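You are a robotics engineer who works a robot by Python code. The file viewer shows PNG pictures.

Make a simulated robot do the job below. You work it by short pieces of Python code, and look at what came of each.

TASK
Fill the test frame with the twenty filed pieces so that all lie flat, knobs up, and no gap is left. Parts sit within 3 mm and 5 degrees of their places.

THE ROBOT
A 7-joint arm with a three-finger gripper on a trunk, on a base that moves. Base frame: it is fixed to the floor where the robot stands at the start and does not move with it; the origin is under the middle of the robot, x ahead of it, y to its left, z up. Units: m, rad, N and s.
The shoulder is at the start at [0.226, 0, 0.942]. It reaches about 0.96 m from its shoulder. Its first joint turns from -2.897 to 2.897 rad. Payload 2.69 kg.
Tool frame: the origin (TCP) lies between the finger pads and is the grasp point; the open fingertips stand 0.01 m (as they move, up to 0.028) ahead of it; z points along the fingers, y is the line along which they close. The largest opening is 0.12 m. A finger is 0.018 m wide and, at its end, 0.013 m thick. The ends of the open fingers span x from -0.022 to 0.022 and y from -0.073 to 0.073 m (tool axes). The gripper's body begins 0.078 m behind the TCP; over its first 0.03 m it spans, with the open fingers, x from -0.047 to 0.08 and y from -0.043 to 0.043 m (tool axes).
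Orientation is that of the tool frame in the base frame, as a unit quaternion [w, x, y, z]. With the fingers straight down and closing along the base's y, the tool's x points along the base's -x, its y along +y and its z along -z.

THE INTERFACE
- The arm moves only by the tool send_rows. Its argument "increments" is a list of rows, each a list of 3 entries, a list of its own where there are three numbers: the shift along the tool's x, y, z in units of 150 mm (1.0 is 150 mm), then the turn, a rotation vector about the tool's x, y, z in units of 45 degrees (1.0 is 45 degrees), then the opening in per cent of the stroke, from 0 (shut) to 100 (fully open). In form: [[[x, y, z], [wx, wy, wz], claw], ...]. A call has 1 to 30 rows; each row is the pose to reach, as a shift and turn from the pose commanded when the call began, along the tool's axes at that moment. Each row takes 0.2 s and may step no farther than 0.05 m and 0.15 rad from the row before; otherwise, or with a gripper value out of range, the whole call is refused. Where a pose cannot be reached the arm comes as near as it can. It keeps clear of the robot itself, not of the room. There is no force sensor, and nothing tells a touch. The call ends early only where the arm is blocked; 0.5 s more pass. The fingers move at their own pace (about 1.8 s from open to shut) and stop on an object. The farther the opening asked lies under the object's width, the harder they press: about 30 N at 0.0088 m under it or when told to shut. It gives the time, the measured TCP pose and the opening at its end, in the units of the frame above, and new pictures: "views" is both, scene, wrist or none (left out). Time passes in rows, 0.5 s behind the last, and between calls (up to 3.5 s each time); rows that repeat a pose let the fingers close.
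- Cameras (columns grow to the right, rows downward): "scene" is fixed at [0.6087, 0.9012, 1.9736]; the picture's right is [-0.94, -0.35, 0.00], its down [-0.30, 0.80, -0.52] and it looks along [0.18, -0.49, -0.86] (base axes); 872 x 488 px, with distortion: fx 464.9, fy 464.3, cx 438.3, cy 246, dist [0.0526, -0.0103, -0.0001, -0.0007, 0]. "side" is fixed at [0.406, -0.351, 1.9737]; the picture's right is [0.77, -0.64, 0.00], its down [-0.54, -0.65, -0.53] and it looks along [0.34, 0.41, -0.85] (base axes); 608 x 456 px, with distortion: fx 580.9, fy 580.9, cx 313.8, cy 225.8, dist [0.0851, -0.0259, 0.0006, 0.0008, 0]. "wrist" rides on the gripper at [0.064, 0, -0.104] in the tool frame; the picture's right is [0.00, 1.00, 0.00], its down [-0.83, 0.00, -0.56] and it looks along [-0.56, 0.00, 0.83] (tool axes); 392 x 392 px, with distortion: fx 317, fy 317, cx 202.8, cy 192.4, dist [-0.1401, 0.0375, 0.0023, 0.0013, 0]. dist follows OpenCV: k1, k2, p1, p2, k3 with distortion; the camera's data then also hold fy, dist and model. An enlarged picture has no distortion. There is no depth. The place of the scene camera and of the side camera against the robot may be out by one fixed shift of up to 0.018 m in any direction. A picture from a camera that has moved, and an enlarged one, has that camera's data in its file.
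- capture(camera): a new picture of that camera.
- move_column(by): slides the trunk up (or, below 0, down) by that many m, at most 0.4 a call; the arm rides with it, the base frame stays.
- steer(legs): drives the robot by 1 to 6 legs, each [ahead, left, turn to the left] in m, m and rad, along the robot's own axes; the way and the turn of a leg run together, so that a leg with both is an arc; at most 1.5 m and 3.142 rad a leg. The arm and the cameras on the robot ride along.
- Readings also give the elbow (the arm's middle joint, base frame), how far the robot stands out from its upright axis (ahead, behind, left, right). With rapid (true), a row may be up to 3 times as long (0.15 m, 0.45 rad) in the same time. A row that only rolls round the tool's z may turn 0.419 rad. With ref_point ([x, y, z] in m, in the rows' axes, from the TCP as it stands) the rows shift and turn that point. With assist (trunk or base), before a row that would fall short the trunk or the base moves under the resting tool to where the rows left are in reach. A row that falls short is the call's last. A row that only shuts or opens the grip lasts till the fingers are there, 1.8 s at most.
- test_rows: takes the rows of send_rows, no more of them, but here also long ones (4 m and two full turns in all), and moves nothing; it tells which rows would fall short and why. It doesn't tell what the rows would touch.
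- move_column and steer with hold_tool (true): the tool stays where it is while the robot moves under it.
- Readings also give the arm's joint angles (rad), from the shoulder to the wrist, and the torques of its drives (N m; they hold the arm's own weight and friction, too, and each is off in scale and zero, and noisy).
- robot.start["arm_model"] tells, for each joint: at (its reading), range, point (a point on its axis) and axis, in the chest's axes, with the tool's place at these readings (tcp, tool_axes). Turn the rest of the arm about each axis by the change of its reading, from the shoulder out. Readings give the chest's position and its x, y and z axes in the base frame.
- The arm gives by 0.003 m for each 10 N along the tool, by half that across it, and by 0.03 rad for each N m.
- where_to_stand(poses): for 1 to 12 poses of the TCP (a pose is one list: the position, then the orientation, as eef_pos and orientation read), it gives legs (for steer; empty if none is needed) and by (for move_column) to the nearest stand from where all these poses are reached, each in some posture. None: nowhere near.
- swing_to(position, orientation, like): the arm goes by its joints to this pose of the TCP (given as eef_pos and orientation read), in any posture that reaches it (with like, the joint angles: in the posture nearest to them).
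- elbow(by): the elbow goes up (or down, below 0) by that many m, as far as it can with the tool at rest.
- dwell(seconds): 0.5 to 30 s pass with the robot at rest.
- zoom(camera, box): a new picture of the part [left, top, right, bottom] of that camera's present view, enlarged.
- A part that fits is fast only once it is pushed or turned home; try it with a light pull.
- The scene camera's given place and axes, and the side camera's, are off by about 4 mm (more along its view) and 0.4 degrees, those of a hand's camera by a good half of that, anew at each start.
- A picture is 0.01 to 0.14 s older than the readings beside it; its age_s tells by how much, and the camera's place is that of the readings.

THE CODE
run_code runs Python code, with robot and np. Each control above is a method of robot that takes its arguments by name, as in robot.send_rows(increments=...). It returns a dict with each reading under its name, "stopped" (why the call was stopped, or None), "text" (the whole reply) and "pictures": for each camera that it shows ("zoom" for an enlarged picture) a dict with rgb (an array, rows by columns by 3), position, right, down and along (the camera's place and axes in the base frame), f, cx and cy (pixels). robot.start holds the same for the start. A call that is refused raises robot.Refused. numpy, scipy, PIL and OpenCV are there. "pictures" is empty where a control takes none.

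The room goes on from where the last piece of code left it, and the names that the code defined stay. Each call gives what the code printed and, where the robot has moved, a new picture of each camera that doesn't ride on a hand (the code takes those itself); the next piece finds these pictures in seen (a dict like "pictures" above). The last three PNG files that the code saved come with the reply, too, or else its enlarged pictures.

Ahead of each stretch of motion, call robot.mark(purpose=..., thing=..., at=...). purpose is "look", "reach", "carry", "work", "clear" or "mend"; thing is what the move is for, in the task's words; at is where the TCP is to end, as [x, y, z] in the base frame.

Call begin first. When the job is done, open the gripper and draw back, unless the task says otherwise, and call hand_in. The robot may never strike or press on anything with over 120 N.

Request:
begin()

```text
The code runs in /workdir/runs/start0.
time_s: 0.0
eef_pos: [0.3079, -0.3049, 1.0003]
orientation: [0.0, 0.001, 1.0, 0.0]
grip_width: 0.1198
joint angles: [0.222, 1.85, 0.857, 2.059, 0.932, 2.011, 0.609]
joint torques: [-0.35, 8.94, -6.91, -3.79, 0.03, 0.06, -0.07]
elbow: [0.5509, -0.1021, 1.0603]
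trunk travel left (down, up): [-0.519, 0.095]
robot x, y, heading: [0.0005, -0.0019, -0.003]
stands out: [0.62, 0.306, 0.306, 0.387]
chest position: [0.1272, -0.0005, 0.9409]
chest axes: [[1.0, 0.0, 0.0], [0.0, 1.0, 0.0], [0.0, 0.0, 1.0]]
at 0 s; pictures: scene, side
```

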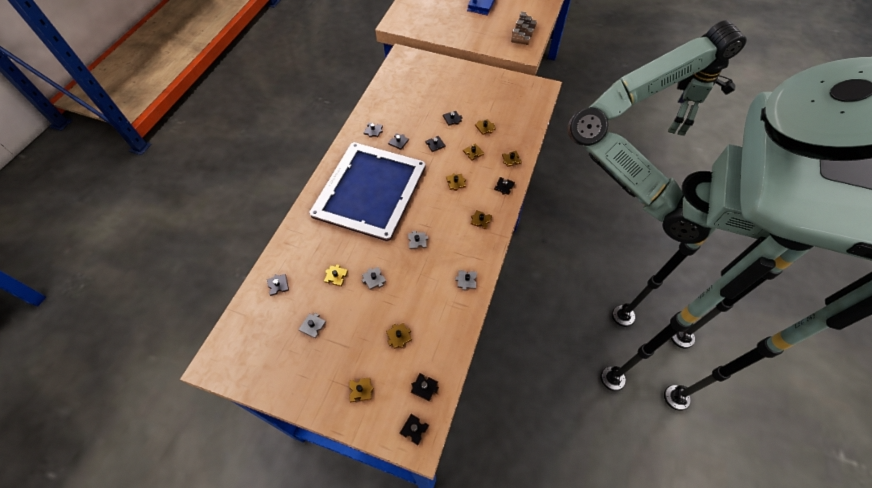

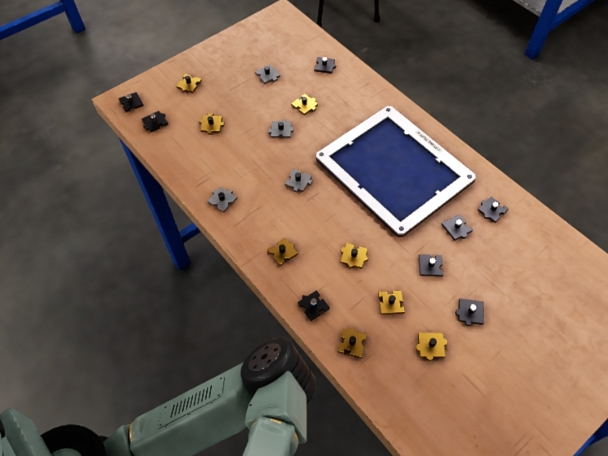

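```python
import os, json
from PIL import Image
print(os.getcwd())
s=robot.start
for k,v in s.items():
    if k=='pictures':
        for c,p in v.items():
            print(c,{kk:(vv if kk!='rgb' else vv.shape) for kk,vv in p.items()})
    else: print(k,v)
z=robot.zoom(camera='side',box=[305,95,485,245])
print({k:(v if k!='rgb' else v.shape) for k,v in z['pictures']['zoom'].items()})
print(z['text'])
```

```text
/workdir/runs/start0
stopped None
text time_s: 0.0
eef_pos: [0.3079, -0.3049, 1.0003]
orientation: [0.0, 0.001, 1.0, 0.0]
grip_width: 0.1198
joint angles: [0.222, 1.85, 0.857, 2.059, 0.932, 2.011, 0.609]
joint torques: [-0.35, 8.94, -6.91, -3.79, 0.03, 0.06, -0.07]
elbow: [0.5509, -0.1021, 1.0603]
trunk travel left (down, up): [-0.519, 0.095]
robot x, y, heading: [0.0005, -0.0019, -0.003]
stands out: [0.62, 0.306, 0.306, 0.387]
chest position: [0.1272, -0.0005, 0.9409]
chest axes: [[1.0, 0.0, 0.0], [0.0, 1.0, 0.0], [0.0, 0.0, 1.0]]
time_s 0.0
eef_pos [0.3079, -0.3049, 1.0003]
orientation [0.0, 0.001, 1.0, 0.0]
grip_width 0.1198
joint angles [0.222, 1.85, 0.857, 2.059, 0.932, 2.011, 0.609]
joint torques [-0.35, 8.94, -6.91, -3.79, 0.03, 0.06, -0.07]
elbow [0.5509, -0.1021, 1.0603]
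trunk travel left (down, up) [-0.519, 0.095]
robot x, y, heading [0.0005, -0.0019, -0.003]
stands out [0.62, 0.306, 0.306, 0.387]
chest position [0.1272, -0.0005, 0.9409]
chest axes [[1.0, 0.0, 0.0], [0.0, 1.0, 0.0], [0.0, 0.0, 1.0]]
scene {'position': array([0.6087, 0.9012, 1.9736]), 'right': array([-0.938 , -0.3468,  0.    ]), 'down': array([-0.2965,  0.8021, -0.5184]), 'along': array([ 0.1798, -0.4863, -0.8551]), 'f': 464.9, 'cx': 438.3, 'cy': 246.0, 'fy': 464.3, 'dist': array([ 0.0526, -0.0103, -0.0001, -0.0007,  0.    ]), 'model': 'radial', 'age_s': 0.04, 'rgb': (488, 872, 3)}
wrist {'position': array([ 0.2443, -0.304 ,  1.1031]), 'right': array([-0.005 ,  1.    , -0.0014]), 'down': array([0.831 , 0.0049, 0.5563]), 'along': array([ 0.5563,  0.0017, -0.831 ]), 'f': 317.0, 'cx': 202.8, 'cy': 192.4, 'fy': 317.0, 'dist': array([-0.1401,  0.0375,  0.0023,  0.0013,  0.    ]), 'model': 'radial', 'age_s': 0.044, 'rgb': (392, 392, 3)}
side {'position': array([ 0.406 , -0.351 ,  1.9737]), 'right': array([ 0.7705, -0.6374,  0.    ]), 'down': array([-0.5407, -0.6536, -0.5296]), 'along': array([ 0.3376,  0.4081, -0.8483]), 'f': 580.9, 'cx': 313.8, 'cy': 225.8, 'fy': 580.9, 'dist': array([ 0.0851, -0.0259,  0.0006,  0.0008,  0.    ]), 'model': 'radial', 'age_s': 0.028, 'rgb': (456, 608, 3)}
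arm_model {'at': [0.22131, 1.85092, 0.85678, 2.05966, 0.93235, 2.00992, 0.60825], 'range': [[-2.86234, 2.86234], [-1.15192, 2.16421], [-2.56563, 2.56563], [0.03491, 2.56563], [-2.86234, 2.86234], [-2.00713, 2.00713], [-3.00197, 3.00197]], 'point': [[0.1, 0.0, 0.1], [0.1, 0.0, 0.0], [0.2013, -0.0228, 0.0299], [0.4254, -0.1006, 0.1217], [0.3634, -0.1782, 0.1898], [0.1816, -0.3047, 0.294], [0.1816, -0.3048, 0.224]], 'axis': [[0.0, 0.0, -1.0], [-0.2195, -0.9756, 0.0], [0.9376, -0.2109, 0.2765], [0.0601, -0.6848, -0.7263], [-0.7427, -0.5168, 0.4258], [0.5713, -0.8207, 0.0005], [-0.0002, -0.0008, -1.0]], 'slides': [False, False, False, False, False, False, False], 'tcp': [0.1815, -0.3049, 0.0586], 'tool_axes': [[-1.0, 0.0002, 0.0002], [0.0002, 1.0, -0.0008], [-0.0002, -0.0008, -1.0]]}
{'position': array([ 0.406 , -0.351 ,  1.9737]), 'right': array([ 0.7705, -0.6374,  0.    ]), 'down': array([-0.5407, -0.6536, -0.5296]), 'along': array([ 0.3376,  0.4081, -0.8483]), 'f': 1765.9, 'cx': 59.1, 'cy': 396.0, 'age_s': 0.028, 'rgb': (454, 608, 3)}
3.04 times; it has an f, cx and cy of its own
at 0 s; pictures: 002_zoom.png
```

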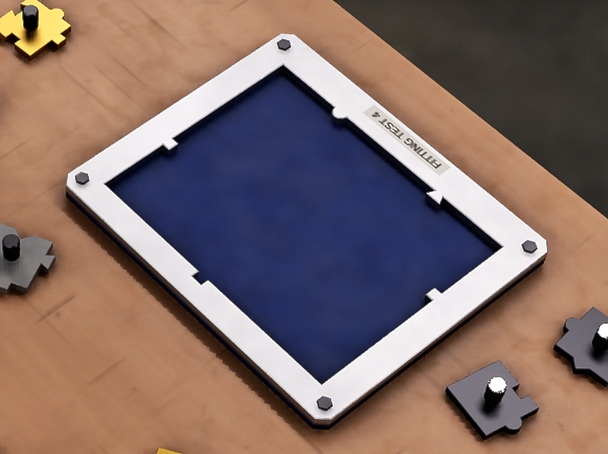

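```python
import cv2, pickle
def zoomcam(cam,box):
    z=robot.zoom(camera=cam,box=[int(b) for b in box])['pictures']['zoom']
    return z
def proj(p,X):
    X=np.asarray(X,float)
    d=X-p['position']
    x=d@p['right'];y=d@p['down'];z=d@p['along']
    x=x/z;y=y/z
    if 'dist' in p and p['dist'] is not None:
        k1,k2,p1,p2,k3=p['dist'];r2=x*x+y*y
        rad=1+k1*r2+k2*r2*r2+k3*r2**3
        x,y=x*rad+2*p1*x*y+p2*(r2+2*x*x), y*rad+p1*(r2+2*y*y)+2*p2*x*y
    return np.stack([p['f']*x+p['cx'],p.get('fy',p['f'])*y+p['cy']],-1)
def ray(p,uv):
    uv=np.asarray(uv,float).reshape(-1,2)
    K=np.array([[p['f'],0,p['cx']],[0,p.get('fy',p['f']),p['cy']],[0,0,1]])
    dist=np.array(p['dist']) if 'dist' in p else np.zeros(5)
    n=cv2.undistortPointsIter(uv.reshape(-1,1,2),K,dist,None,None,(3,50,1e-10)).reshape(-1,2)
    d=n[:,:1]*p['right']+n[:,1:]*p['down']+p['along']
    return d/np.linalg.norm(d,axis=1,keepdims=True)
def onplane(p,uv,z):
    d=ray(p,uv); t=(z-p['position'][2])/d[:,2]
    return p['position']+d*t[:,None]
def tri(obs):
    A=np.zeros((3,3));b=np.zeros(3)
    for p,uv in obs:
        d=ray(p,uv)[0];M=np.eye(3)-np.outer(d,d);A+=M;b+=M@p['position']
    X=np.linalg.solve(A,b)
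    return X,[np.linalg.norm(np.cross(X-p['position'],ray(p,uv)[0])) for p,uv in obs]
zs=zoomcam('side',[305,95,485,245])
zc=zoomcam('scene',[280,135,470,245])
Image.fromarray(zc['rgb']).save('a.png');Image.fromarray(zs['rgb']).save('b.png')
print(zc['f'],zc['cx'],zc['cy'],zc['rgb'].shape)
```

```text
2063.1 714.5 491.4 (487, 872, 3)
at 0 s; pictures: a.png, b.png
```

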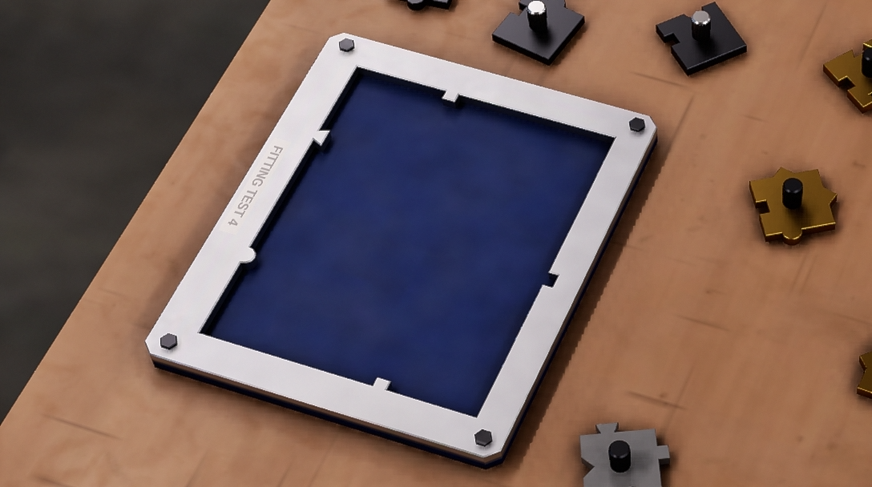

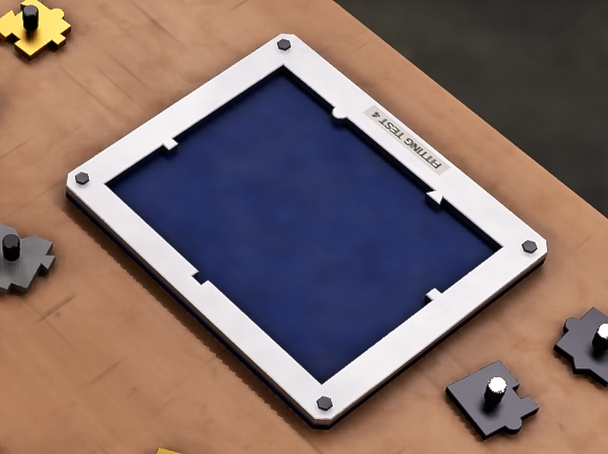

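```python
pairs={'screw far-y':((346,45),(529,246)),'screw near-y':((637,124),(324,403)),'screw near+y':((483,437),(82,178)),'screw far+y':((168,341),(284,44)),
'in far-y':((357,67),(503,248)),'in near-y':((615,137),(321,384)),'in near+y':((477,416),(105,184)),'in far+y':((199,333),(283,65))}
for k,(a,b) in pairs.items():
    X,r=tri([(zc,a),(zs,b)]);print(k,X.round(4),np.round(r,4))
```

```text
screw far-y [1.1969 0.0416 0.9021] [0.0047 0.0047]
screw near-y [0.9793 0.0391 0.9033] [0.005 0.005]
screw near+y [0.9771 0.3065 0.903 ] [0.004 0.004]
screw far+y [1.1943 0.3091 0.9024] [0.0036 0.0036]
in far-y [1.1831 0.0543 0.8981] [0.0046 0.0046]
in near-y [0.9901 0.053  0.9009] [0.0049 0.0049]
in near+y [0.988  0.2921 0.9006] [0.0037 0.0037]
in far+y [1.1804 0.2949 0.8992] [0.0037 0.0037]
at 0 s; pictures: none, as the robot has not moved
```

```python
sidepx=[(131,102),(155,121),(188,84),(211,123),(267,74),(325,65),(305,104),(281,129),(299,182),(222,199),
(283,251),(354,255),(314,305),(391,302),(352,344),(431,265),(471,312),(432,346),(457,227),(493,209)]
P0=robot.start['pictures']
pos0=onplane(P0['side'],sidepx,0.895)
ZS=[];ZC=[]
def box_at(cam,X):
    p=P0[cam];H,W=p['rgb'].shape[:2]
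    u,v=proj(p,X);w,h=W/6,H/6
    l=min(max(u-w/2,0),W-w);t=min(max(v-h/2,0),H-h)
    return [l,t,l+w,t+h]
for X in pos0:
    ZS.append(zoomcam('side',box_at('side',X)));ZC.append(zoomcam('scene',box_at('scene',X)))
def rect(p,c,z,half=0.045,res=0.00025,interp=cv2.INTER_CUBIC):
    # top view: up = +x, left = +y
    n=int(round(2*half/res));g=(np.arange(n)-(n-1)/2)*res
    X=np.zeros((n,n,3));X[...,0]=c[0]-g[:,None];X[...,1]=c[1]-g[None,:];X[...,2]=z
    uv=proj(p,X).astype(np.float32)
    return cv2.remap(p['rgb'],uv[...,0],uv[...,1],interp)
def sheet(ims,cols,labels=None):
    h,w=ims[0].shape[:2];rows=(len(ims)+cols-1)//cols
    S=np.zeros((rows*h,cols*w,3),np.uint8)
    for i,im in enumerate(ims):
        im=np.ascontiguousarray(im)
        cv2.putText(im,str(labels[i] if labels else i),(5,22),0,0.7,(255,255,255),2)
        S[i//cols*h:(i//cols+1)*h,i%cols*w:(i%cols+1)*w]=im
    return S
Image.fromarray(sheet([rect(z,X,0.895,res=0.0003) for z,X in zip(ZS,pos0)],5)).save('side_sheet.png')
Image.fromarray(sheet([rect(z,X,0.895,res=0.0003) for z,X in zip(ZC,pos0)],5)).save('scene_sheet.png')
print(pos0.round(3))
```

```text
[[ 0.716  0.739  0.895]
 [ 0.729  0.648  0.895]
 [ 0.86   0.703  0.895]
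 [ 0.83   0.557  0.895]
 [ 1.038  0.604  0.895]
 [ 1.175  0.533  0.895]
 [ 1.048  0.46   0.895]
 [ 0.951  0.433  0.895]
 [ 0.885  0.281  0.895]
 [ 0.721  0.354  0.895]
 [ 0.744  0.161  0.895]
 [ 0.854  0.057  0.895]
 [ 0.716  0.023  0.895]
 [ 0.84  -0.071  0.895]
 [ 0.72  -0.087  0.895]
 [ 0.963 -0.063  0.895]
 [ 0.947 -0.187  0.895]
 [ 0.837 -0.187  0.895]
 [ 1.073 -0.033  0.895]
 [ 1.168 -0.051  0.895]]
at 0 s; pictures: side_sheet.png, scene_sheet.png
```

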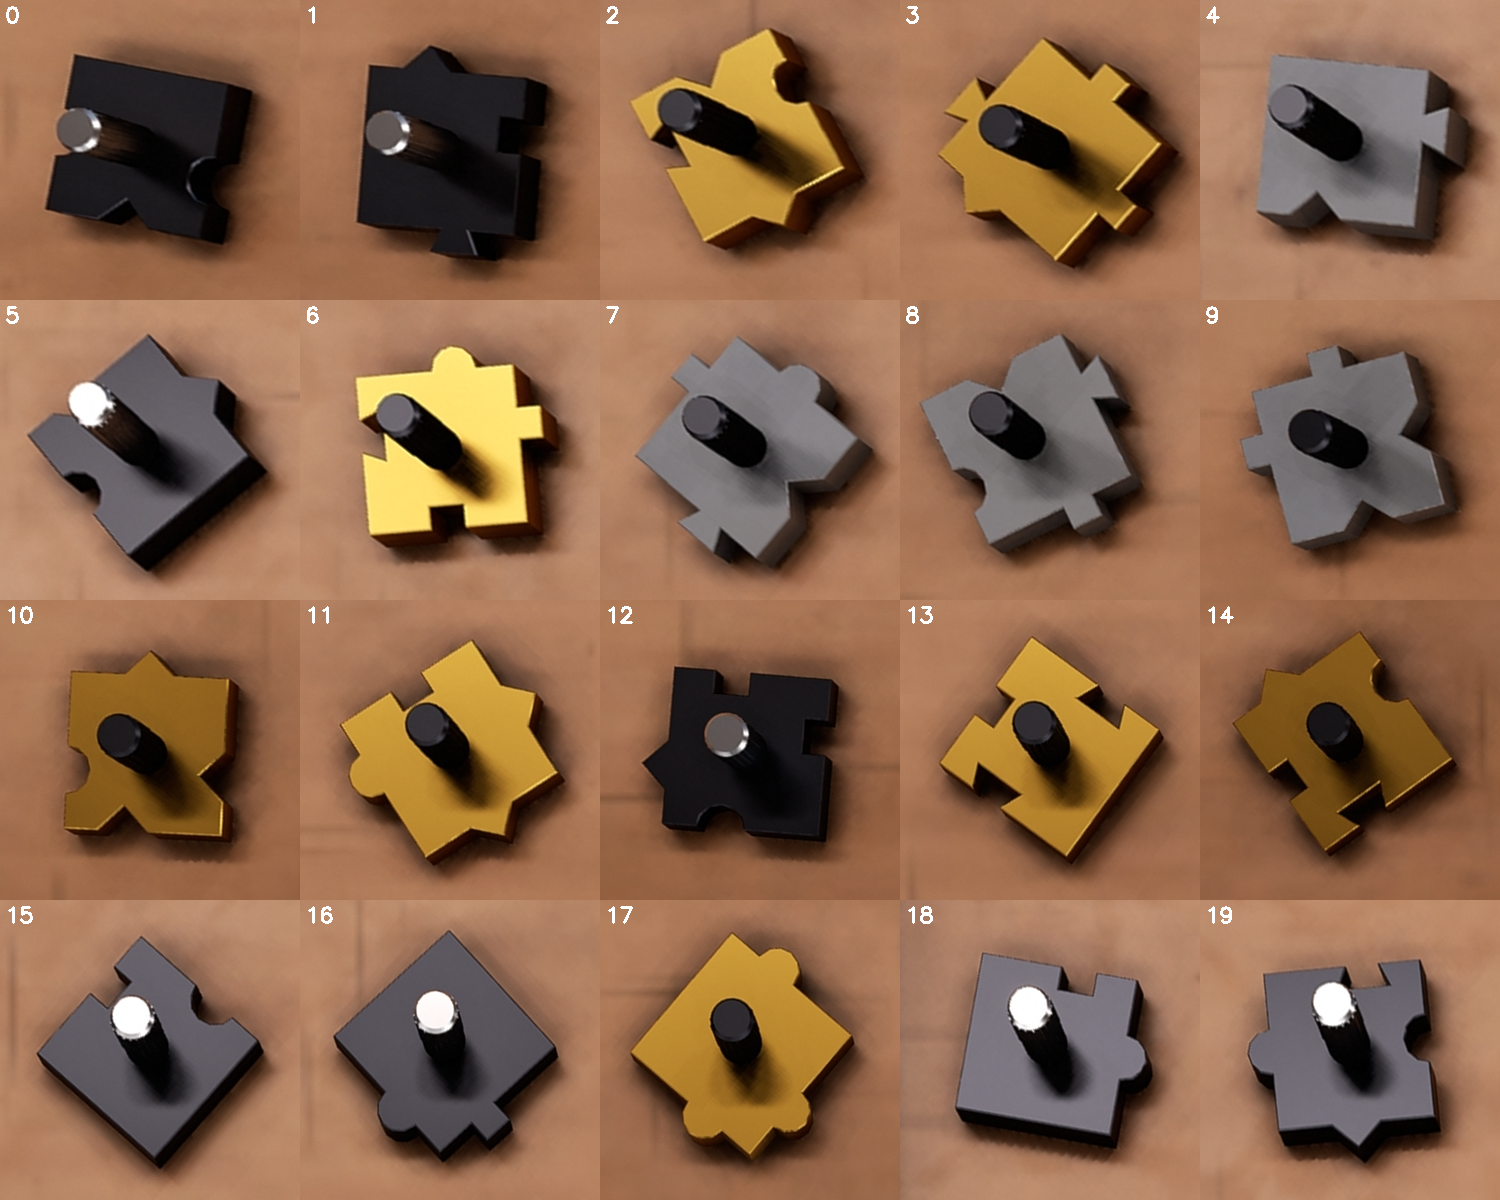

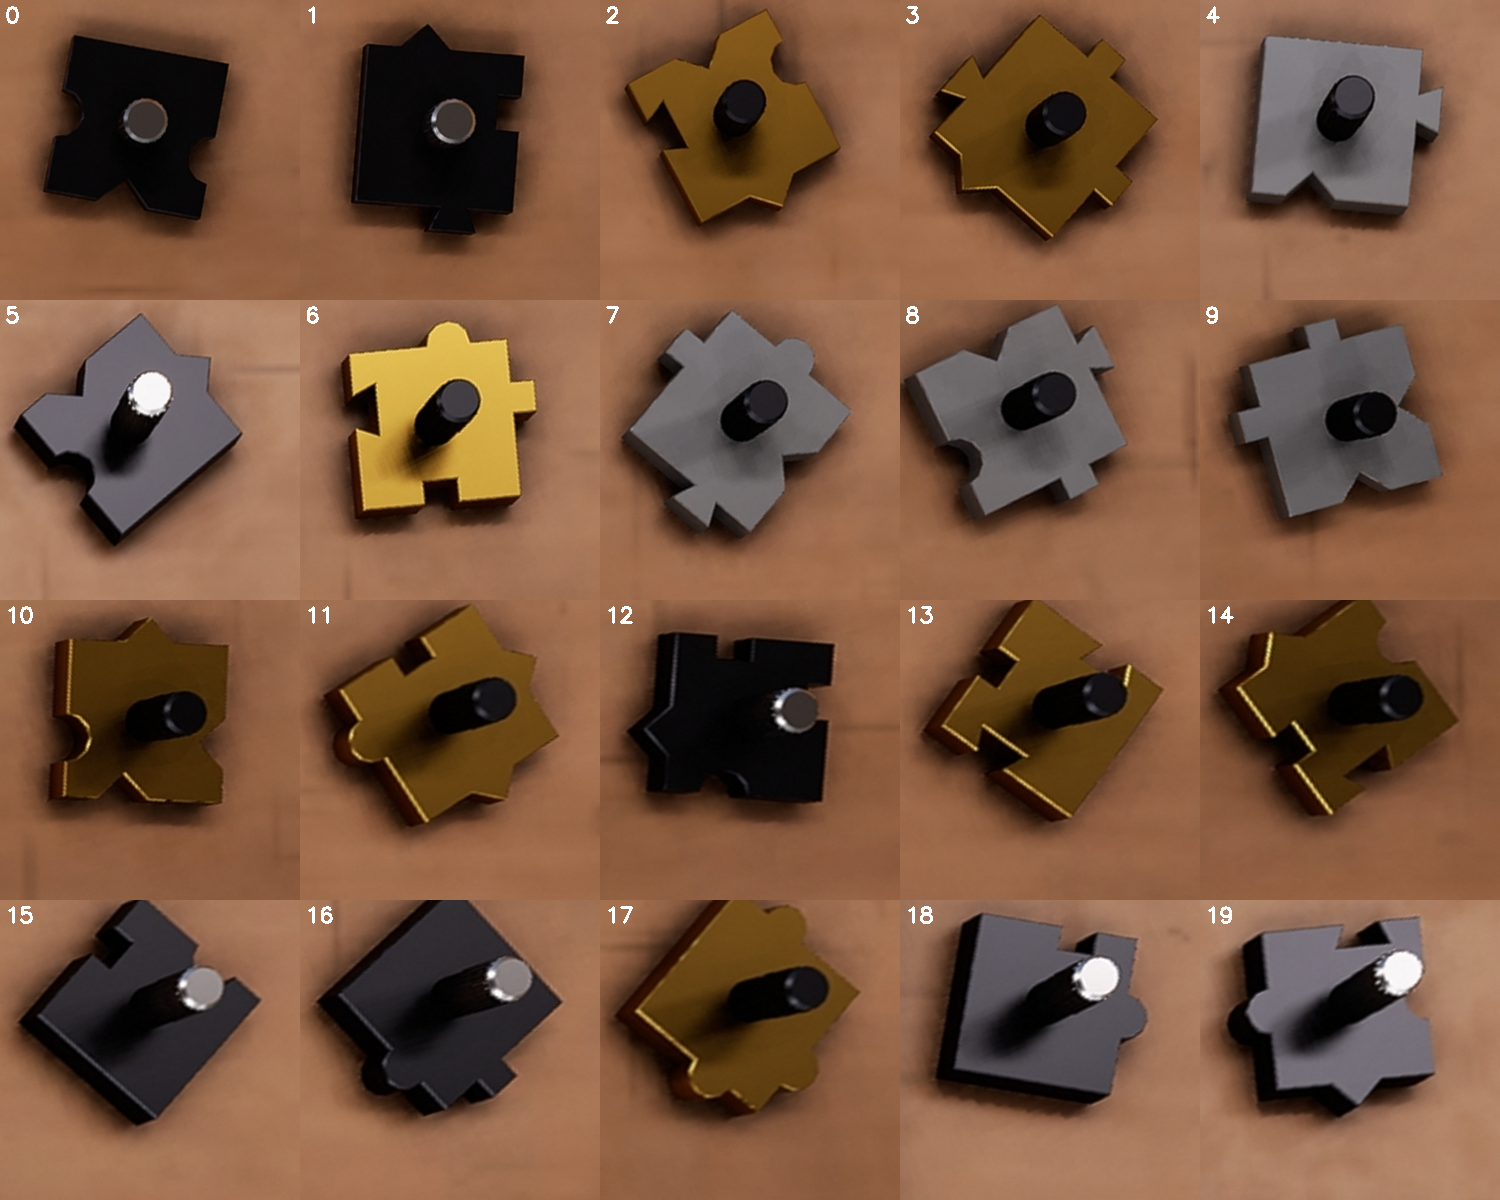

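```python
cs={0:[(76,54),(225,81),(201,236),(47,209)],1:[(370,65),(525,78),(513,234),(358,221)],2:[(768,28),(843,167),(705,241),(631,103)],
3:[(1044,38),(1162,143),(1055,260),(939,154)],4:[(1272,56),(1428,69),(1415,226),(1257,213)],5:[(148,334),(250,455),(130,556),(28,435)],
6:[(357,378),(514,365),(528,521),(370,535)],7:[(738,336),(858,439),(755,557),(636,456)],8:[(1059,333),(1130,476),(989,544),(920,403)],
9:[(1251,393),(1403,352),(1444,504),(1292,545)],10:[(72,671),(229,678),(222,836),(65,829)],11:[(470,640),(557,771),(426,857),(341,725)],
12:[(675,666),(832,679),(820,835),(662,823)],13:[(1031,636),(1160,730),(1066,857),(940,763)],14:[(1360,631),(1452,759),(1324,851),(1233,723)],
15:[(141,936),(258,1042),(153,1158),(37,1053)],16:[(449,930),(557,1045),(442,1152),(334,1037)],17:[(732,932),(851,1035),(750,1155),(631,1052)],
18:[(983,953),(1138,980),(1111,1135),(957,1107)],19:[(1264,974),(1420,959),(1435,1115),(1278,1130)]}
pose0=np.zeros((20,3))
for i,c in cs.items():
    c=np.array(c,float)-[i%5*300,i//5*300]-149.5
    xy=np.stack([pos0[i,0]-c[:,1]*0.0003,pos0[i,1]-c[:,0]*0.0003],1)
    m=xy.mean(0);d=xy-m
    a=np.angle(np.sum(-(d[:,0]+1j*d[:,1])**4))/4
    pose0[i]=[m[0],m[1],a]
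def rect2(p,c,a,z,half=0.0375,res=0.00025,halfy=None):
    n=int(round(2*half/res));g=(np.arange(n)-(n-1)/2)*res
    m=int(round(2*(halfy or half)/res));h=(np.arange(m)-(m-1)/2)*res
    lx=-g[:,None]+0*h[None,:];ly=-h[None,:]+0*g[:,None]
    X=np.stack([c[0]+np.cos(a)*lx-np.sin(a)*ly,c[1]+np.sin(a)*lx+np.cos(a)*ly,z+0*lx],-1)
    uv=proj(p,X).astype(np.float32)
    return cv2.remap(p['rgb'],uv[...,0],uv[...,1],cv2.INTER_CUBIC)
def gam(im,g=0.6): return (255*(im/255.)**g).astype(np.uint8)
Image.fromarray(sheet([gam(rect2(ZS[i],pose0[i],pose0[i,2],0.895)) for i in range(20)],5)).save('side_sheet.png')
print(np.c_[pose0[:,:2].round(4),np.degrees(pose0[:,2]).round(1)])
Image.fromarray(rect2(zs,[1.087,0.175],0,0.897,half=0.13,halfy=0.155,res=0.00025)).save('frame.png')
w=robot.capture(camera='wrist')['pictures']['wrist']
Image.fromarray(w['rgb']).resize((784,784)).save('w.png')
```

```text
[[ 7.1730e-01  7.4290e-01 -9.9000e+00]
 [ 7.2870e-01  6.5070e-01 -4.6000e+00]
 [ 8.6430e-01  7.0670e-01  2.8400e+01]
 [ 8.3070e-01  5.5690e-01 -4.2200e+01]
 [ 1.0405e+00  6.0580e-01 -4.9000e+00]
 [ 1.1768e+00  5.3620e-01  4.0100e+01]
 [ 1.0478e+00  4.6180e-01  4.9000e+00]
 [ 9.5170e-01  4.3400e-01 -4.0600e+01]
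 [ 8.8780e-01  2.8850e-01  2.6200e+01]
 [ 7.2180e-01  3.5500e-01  1.5100e+01]
 [ 7.4320e-01  1.6180e-01 -2.5000e+00]
 [ 8.5480e-01  5.7700e-02  3.3300e+01]
 [ 7.1540e-01  2.3500e-02 -4.6000e+00]
 [ 8.4070e-01 -7.0800e-02 -3.6200e+01]
 [ 7.2290e-01 -8.4700e-02  3.5700e+01]
 [ 9.6330e-01 -6.2100e-02 -4.2000e+01]
 [ 9.4990e-01 -1.8570e-01  4.3100e+01]
 [ 8.3850e-01 -1.8480e-01 -4.0500e+01]
 [ 1.0750e+00 -3.2200e-02 -9.9000e+00]
 [ 1.1699e+00 -5.0600e-02  5.4000e+00]]
at 0 s; pictures: side_sheet.png, frame.png, w.png
```

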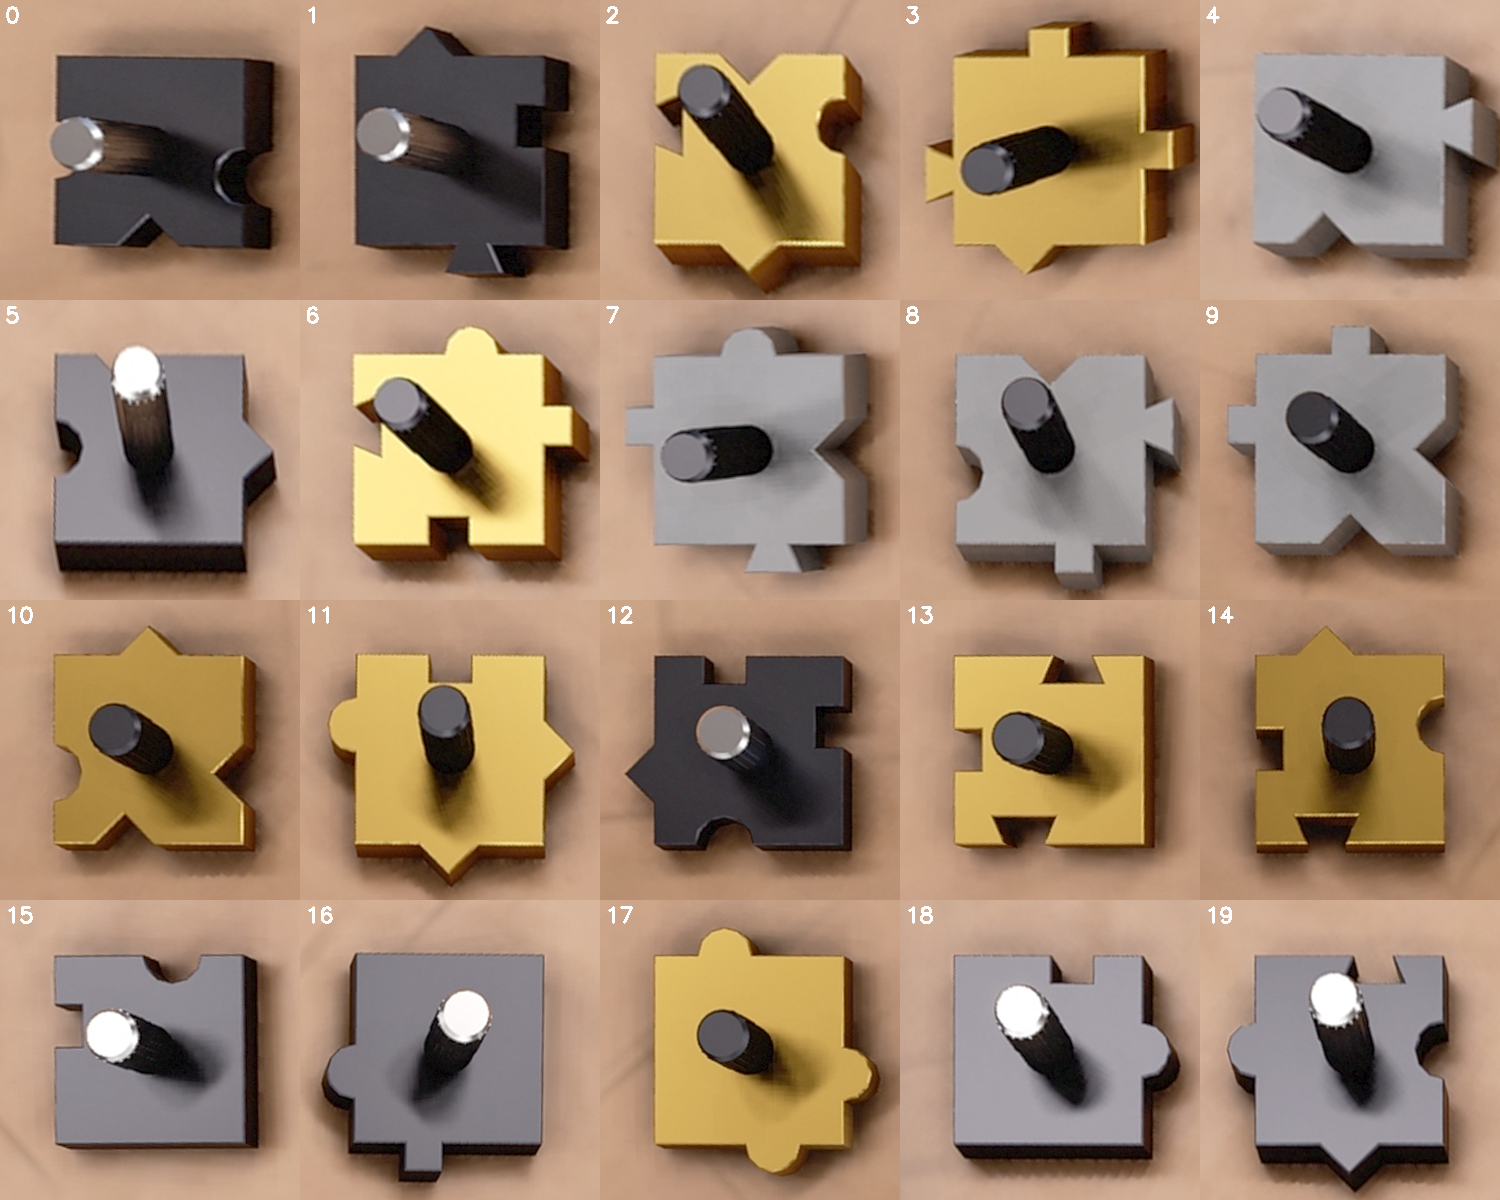

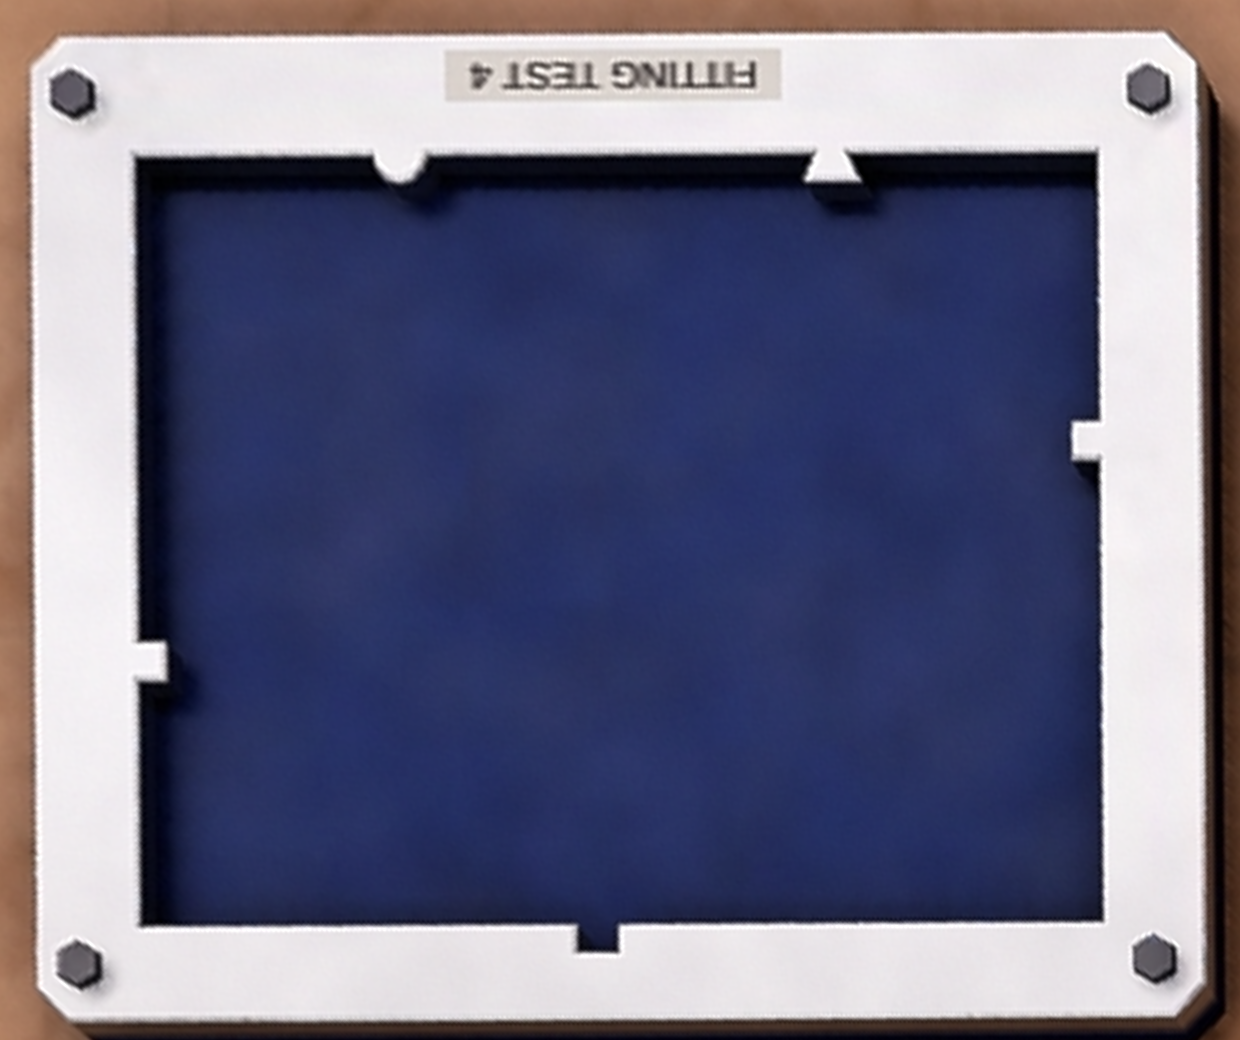

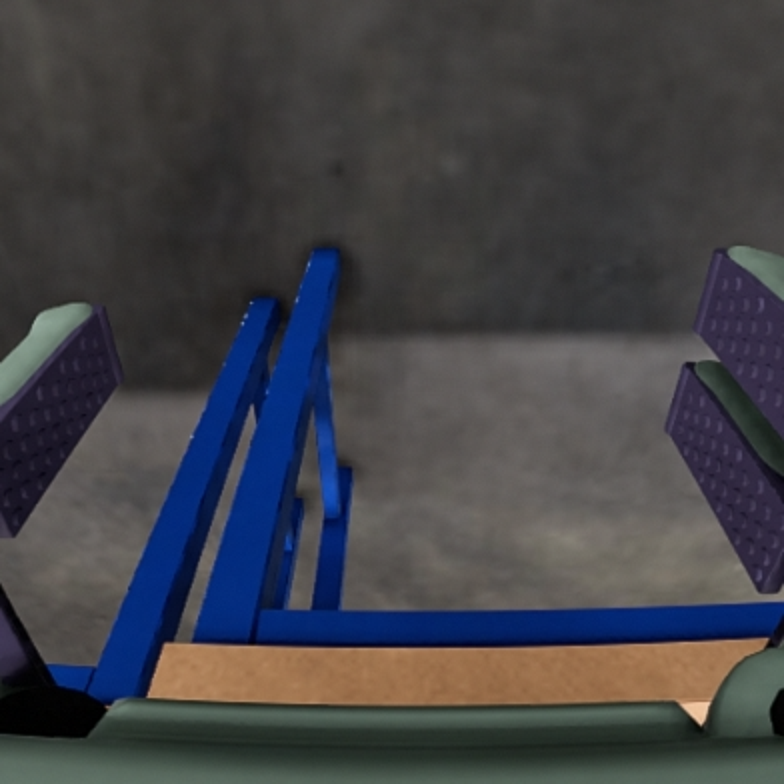

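```python
F=None
# edges ccw N(+x),W(+y),S,E ; (shape, +1 tab/-1 notch, offset ccw)
E={0:[F,('R',-1,0),('V',-1,0),('R',-1,-1)],1:[('V',1,1),F,('D',1,1),('S',-1,1)],2:[('V',-1,0),('D',-1,-1),('V',1,0),('R',-1,1)],
3:[('S',1,0),('D',1,1),('V',1,-1),('S',1,0)],4:[F,F,('V',-1,-1),('D',1,1)],5:[('V',-1,1),('R',-1,0),F,('V',1,0)],
6:[('R',1,-1),('D',-1,-1),('S',-1,0),('S',1,1)],7:[('R',1,0),('S',1,-1),('D',1,1),('V',-1,0)],8:[('V',-1,0),('R',-1,1),('S',1,1),('D',1,1)],
9:[('S',1,0),('S',1,-1),('V',-1,0),('V',-1,0)],10:[('V',1,0),('R',-1,1),('V',-1,-1),('V',-1,-1)],11:[('S',-1,0),('R',1,-1),('V',1,0),('V',1,0)],
12:[('S',-1,1),('V',1,1),('R',-1,-1),('S',-1,1)],13:[('D',-1,-1),('S',-1,0),('D',-1,-1),F],14:[('V',1,1),('S',-1,0),('D',-1,-1),('R',-1,1)],
15:[('R',-1,-1),('S',-1,-1),F,F],16:[F,('R',1,1),('S',1,-1),F],17:[('R',1,1),F,('R',1,1),('R',1,-1)],18:[('S',-1,-1),F,F,('R',1,0)],
19:[('D',-1,-1),('R',1,0),('V',1,0),('R',-1,0)]}
border={(0,1,0):('R',-1,1),(0,3,0):('D',-1,-1),(1,4,3):('S',-1,0),(3,2,2):('S',1,-1),(2,0,1):('S',-1,1)}
mate=lambda e:(e[0],-e[1],-e[2])
sols=[]
def rec(n,grid,used):
    if n==20: sols.append(dict(grid));return
    r,c=divmod(n,5)
    for i in range(20):
        if i in used: continue
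        for k in range(4):
            e=[E[i][(d-k)%4] for d in range(4)]
            ok=True
            for d,isb in ((0,r==0),(1,c==0),(2,r==3),(3,c==4)):
                if isb: ok&= e[d]==border.get((r,c,d))
                else: ok&= e[d] is not None
            if not ok: continue
            if r>0 and e[0]!=mate(grid[(r-1,c)][2][2]): continue
            if c>0 and e[1]!=mate(grid[(r,c-1)][2][3]): continue
            grid[(r,c)]=(i,k,e);rec(n+1,grid,used|{i});del grid[(r,c)]
rec(0,{},set())
print(len(sols))
for s_ in sols:
    for r in range(4): print([s_[(r,c)][:2] for c in range(5)])
    print()
```

```text
1
[(15, 2), (8, 3), (5, 2), (19, 0), (18, 2)]
[(17, 0), (14, 2), (3, 2), (2, 0), (6, 1)]
[(12, 2), (10, 2), (11, 0), (9, 2), (1, 2)]
[(16, 2), (0, 2), (7, 1), (13, 3), (4, 2)]
at 0 s; pictures: none, as the robot has not moved
```

```python
SOL=sols[0]
print(onplane(P0['scene'],[(181,378),(435,479),(561,82),(394,45)],0.885).round(3))
print(onplane(P0['side'],[(93,99),(400,455),(285,0),(607,253)],0.885).round(3))
print('feet',onplane(P0['scene'],[(624,316),(683,339),(613,378),(678,398)],0.01).round(3))
z1=zoomcam('scene',[520,0,872,300]);Image.fromarray(z1['rgb']).save('a.png')
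z2=zoomcam('scene',[560,180,872,440]);Image.fromarray(z2['rgb']).save('b.png')
z3=zoomcam('side',[60,80,360,305]);Image.fromarray(z3['rgb']).save('c.png')
print([m for m in dir(robot) if not m.startswith('_')])
```

```text
[[ 1.269  0.82   0.885]
 [ 0.647  0.817  0.885]
 [ 0.67  -0.485  0.885]
 [ 1.289 -0.47   0.885]]
[[ 0.651  0.817  0.885]
 [ 0.654 -0.288  0.885]
 [ 1.263  0.815  0.885]
 [ 1.272 -0.272  0.885]]
feet [[ 0.111 -0.16   0.01 ]
 [-0.141 -0.14   0.01 ]
 [ 0.113  0.137  0.01 ]
 [-0.143  0.125  0.01 ]]
['Refused', 'start']
at 0 s; pictures: a.png, b.png, c.png
```

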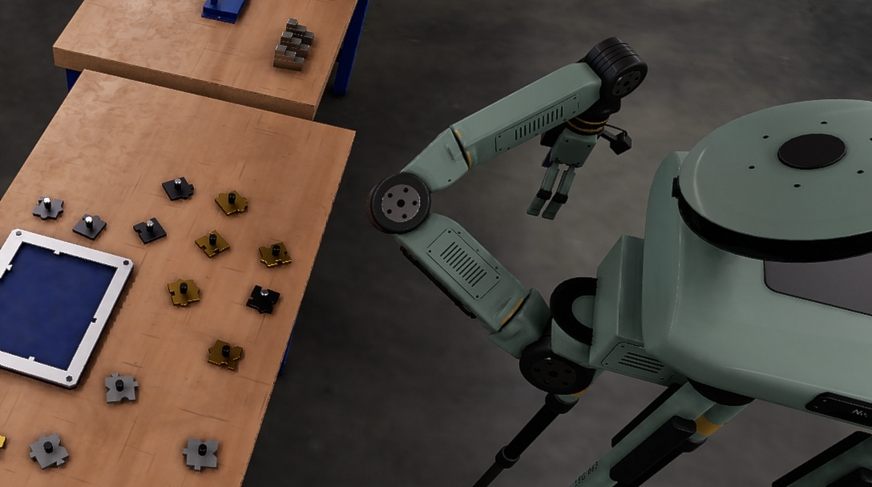

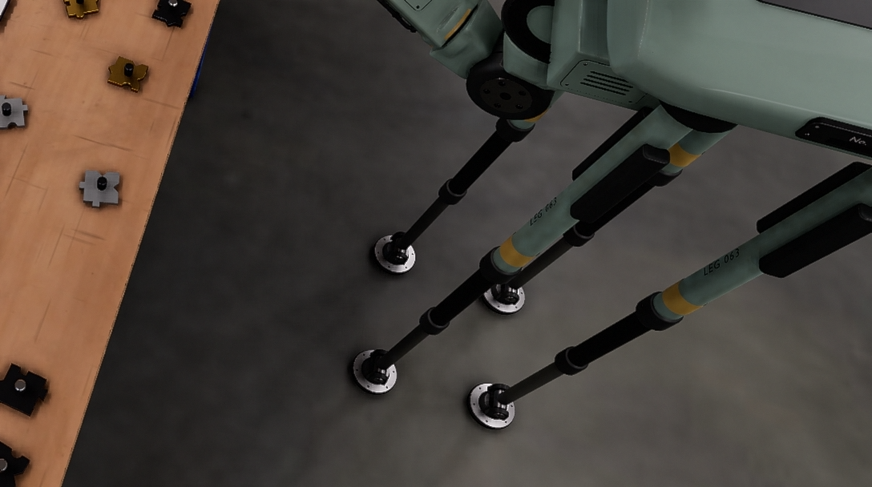

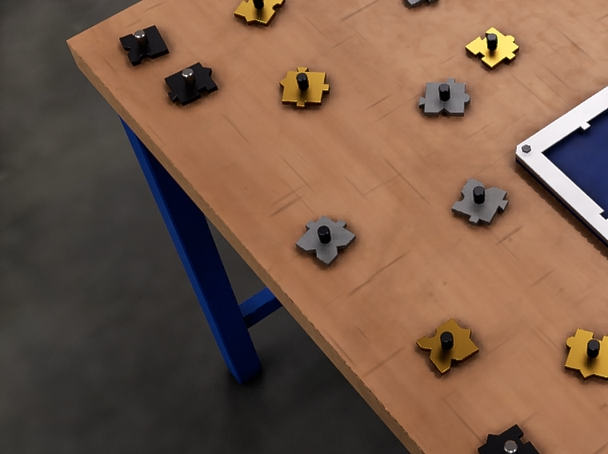

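```python
ims=[gam(rect2(ZS[i],pose0[i],pose0[i,2],0.895,half=0.035,res=0.0001),0.8) for i in (11,13,14,17)]
Image.fromarray(sheet(ims,2,[11,13,14,17])).save('a.png')
ims=[gam(rect2(ZC[i],pose0[i]+[0.0075,0.001,0],pose0[i,2],0.895,half=0.035,res=0.0001),0.8) for i in (3,6,7,2)]
Image.fromarray(sheet(ims,2,[3,6,7,2])).save('b.png')
```

```text
at 0 s; pictures: a.png, b.png
```

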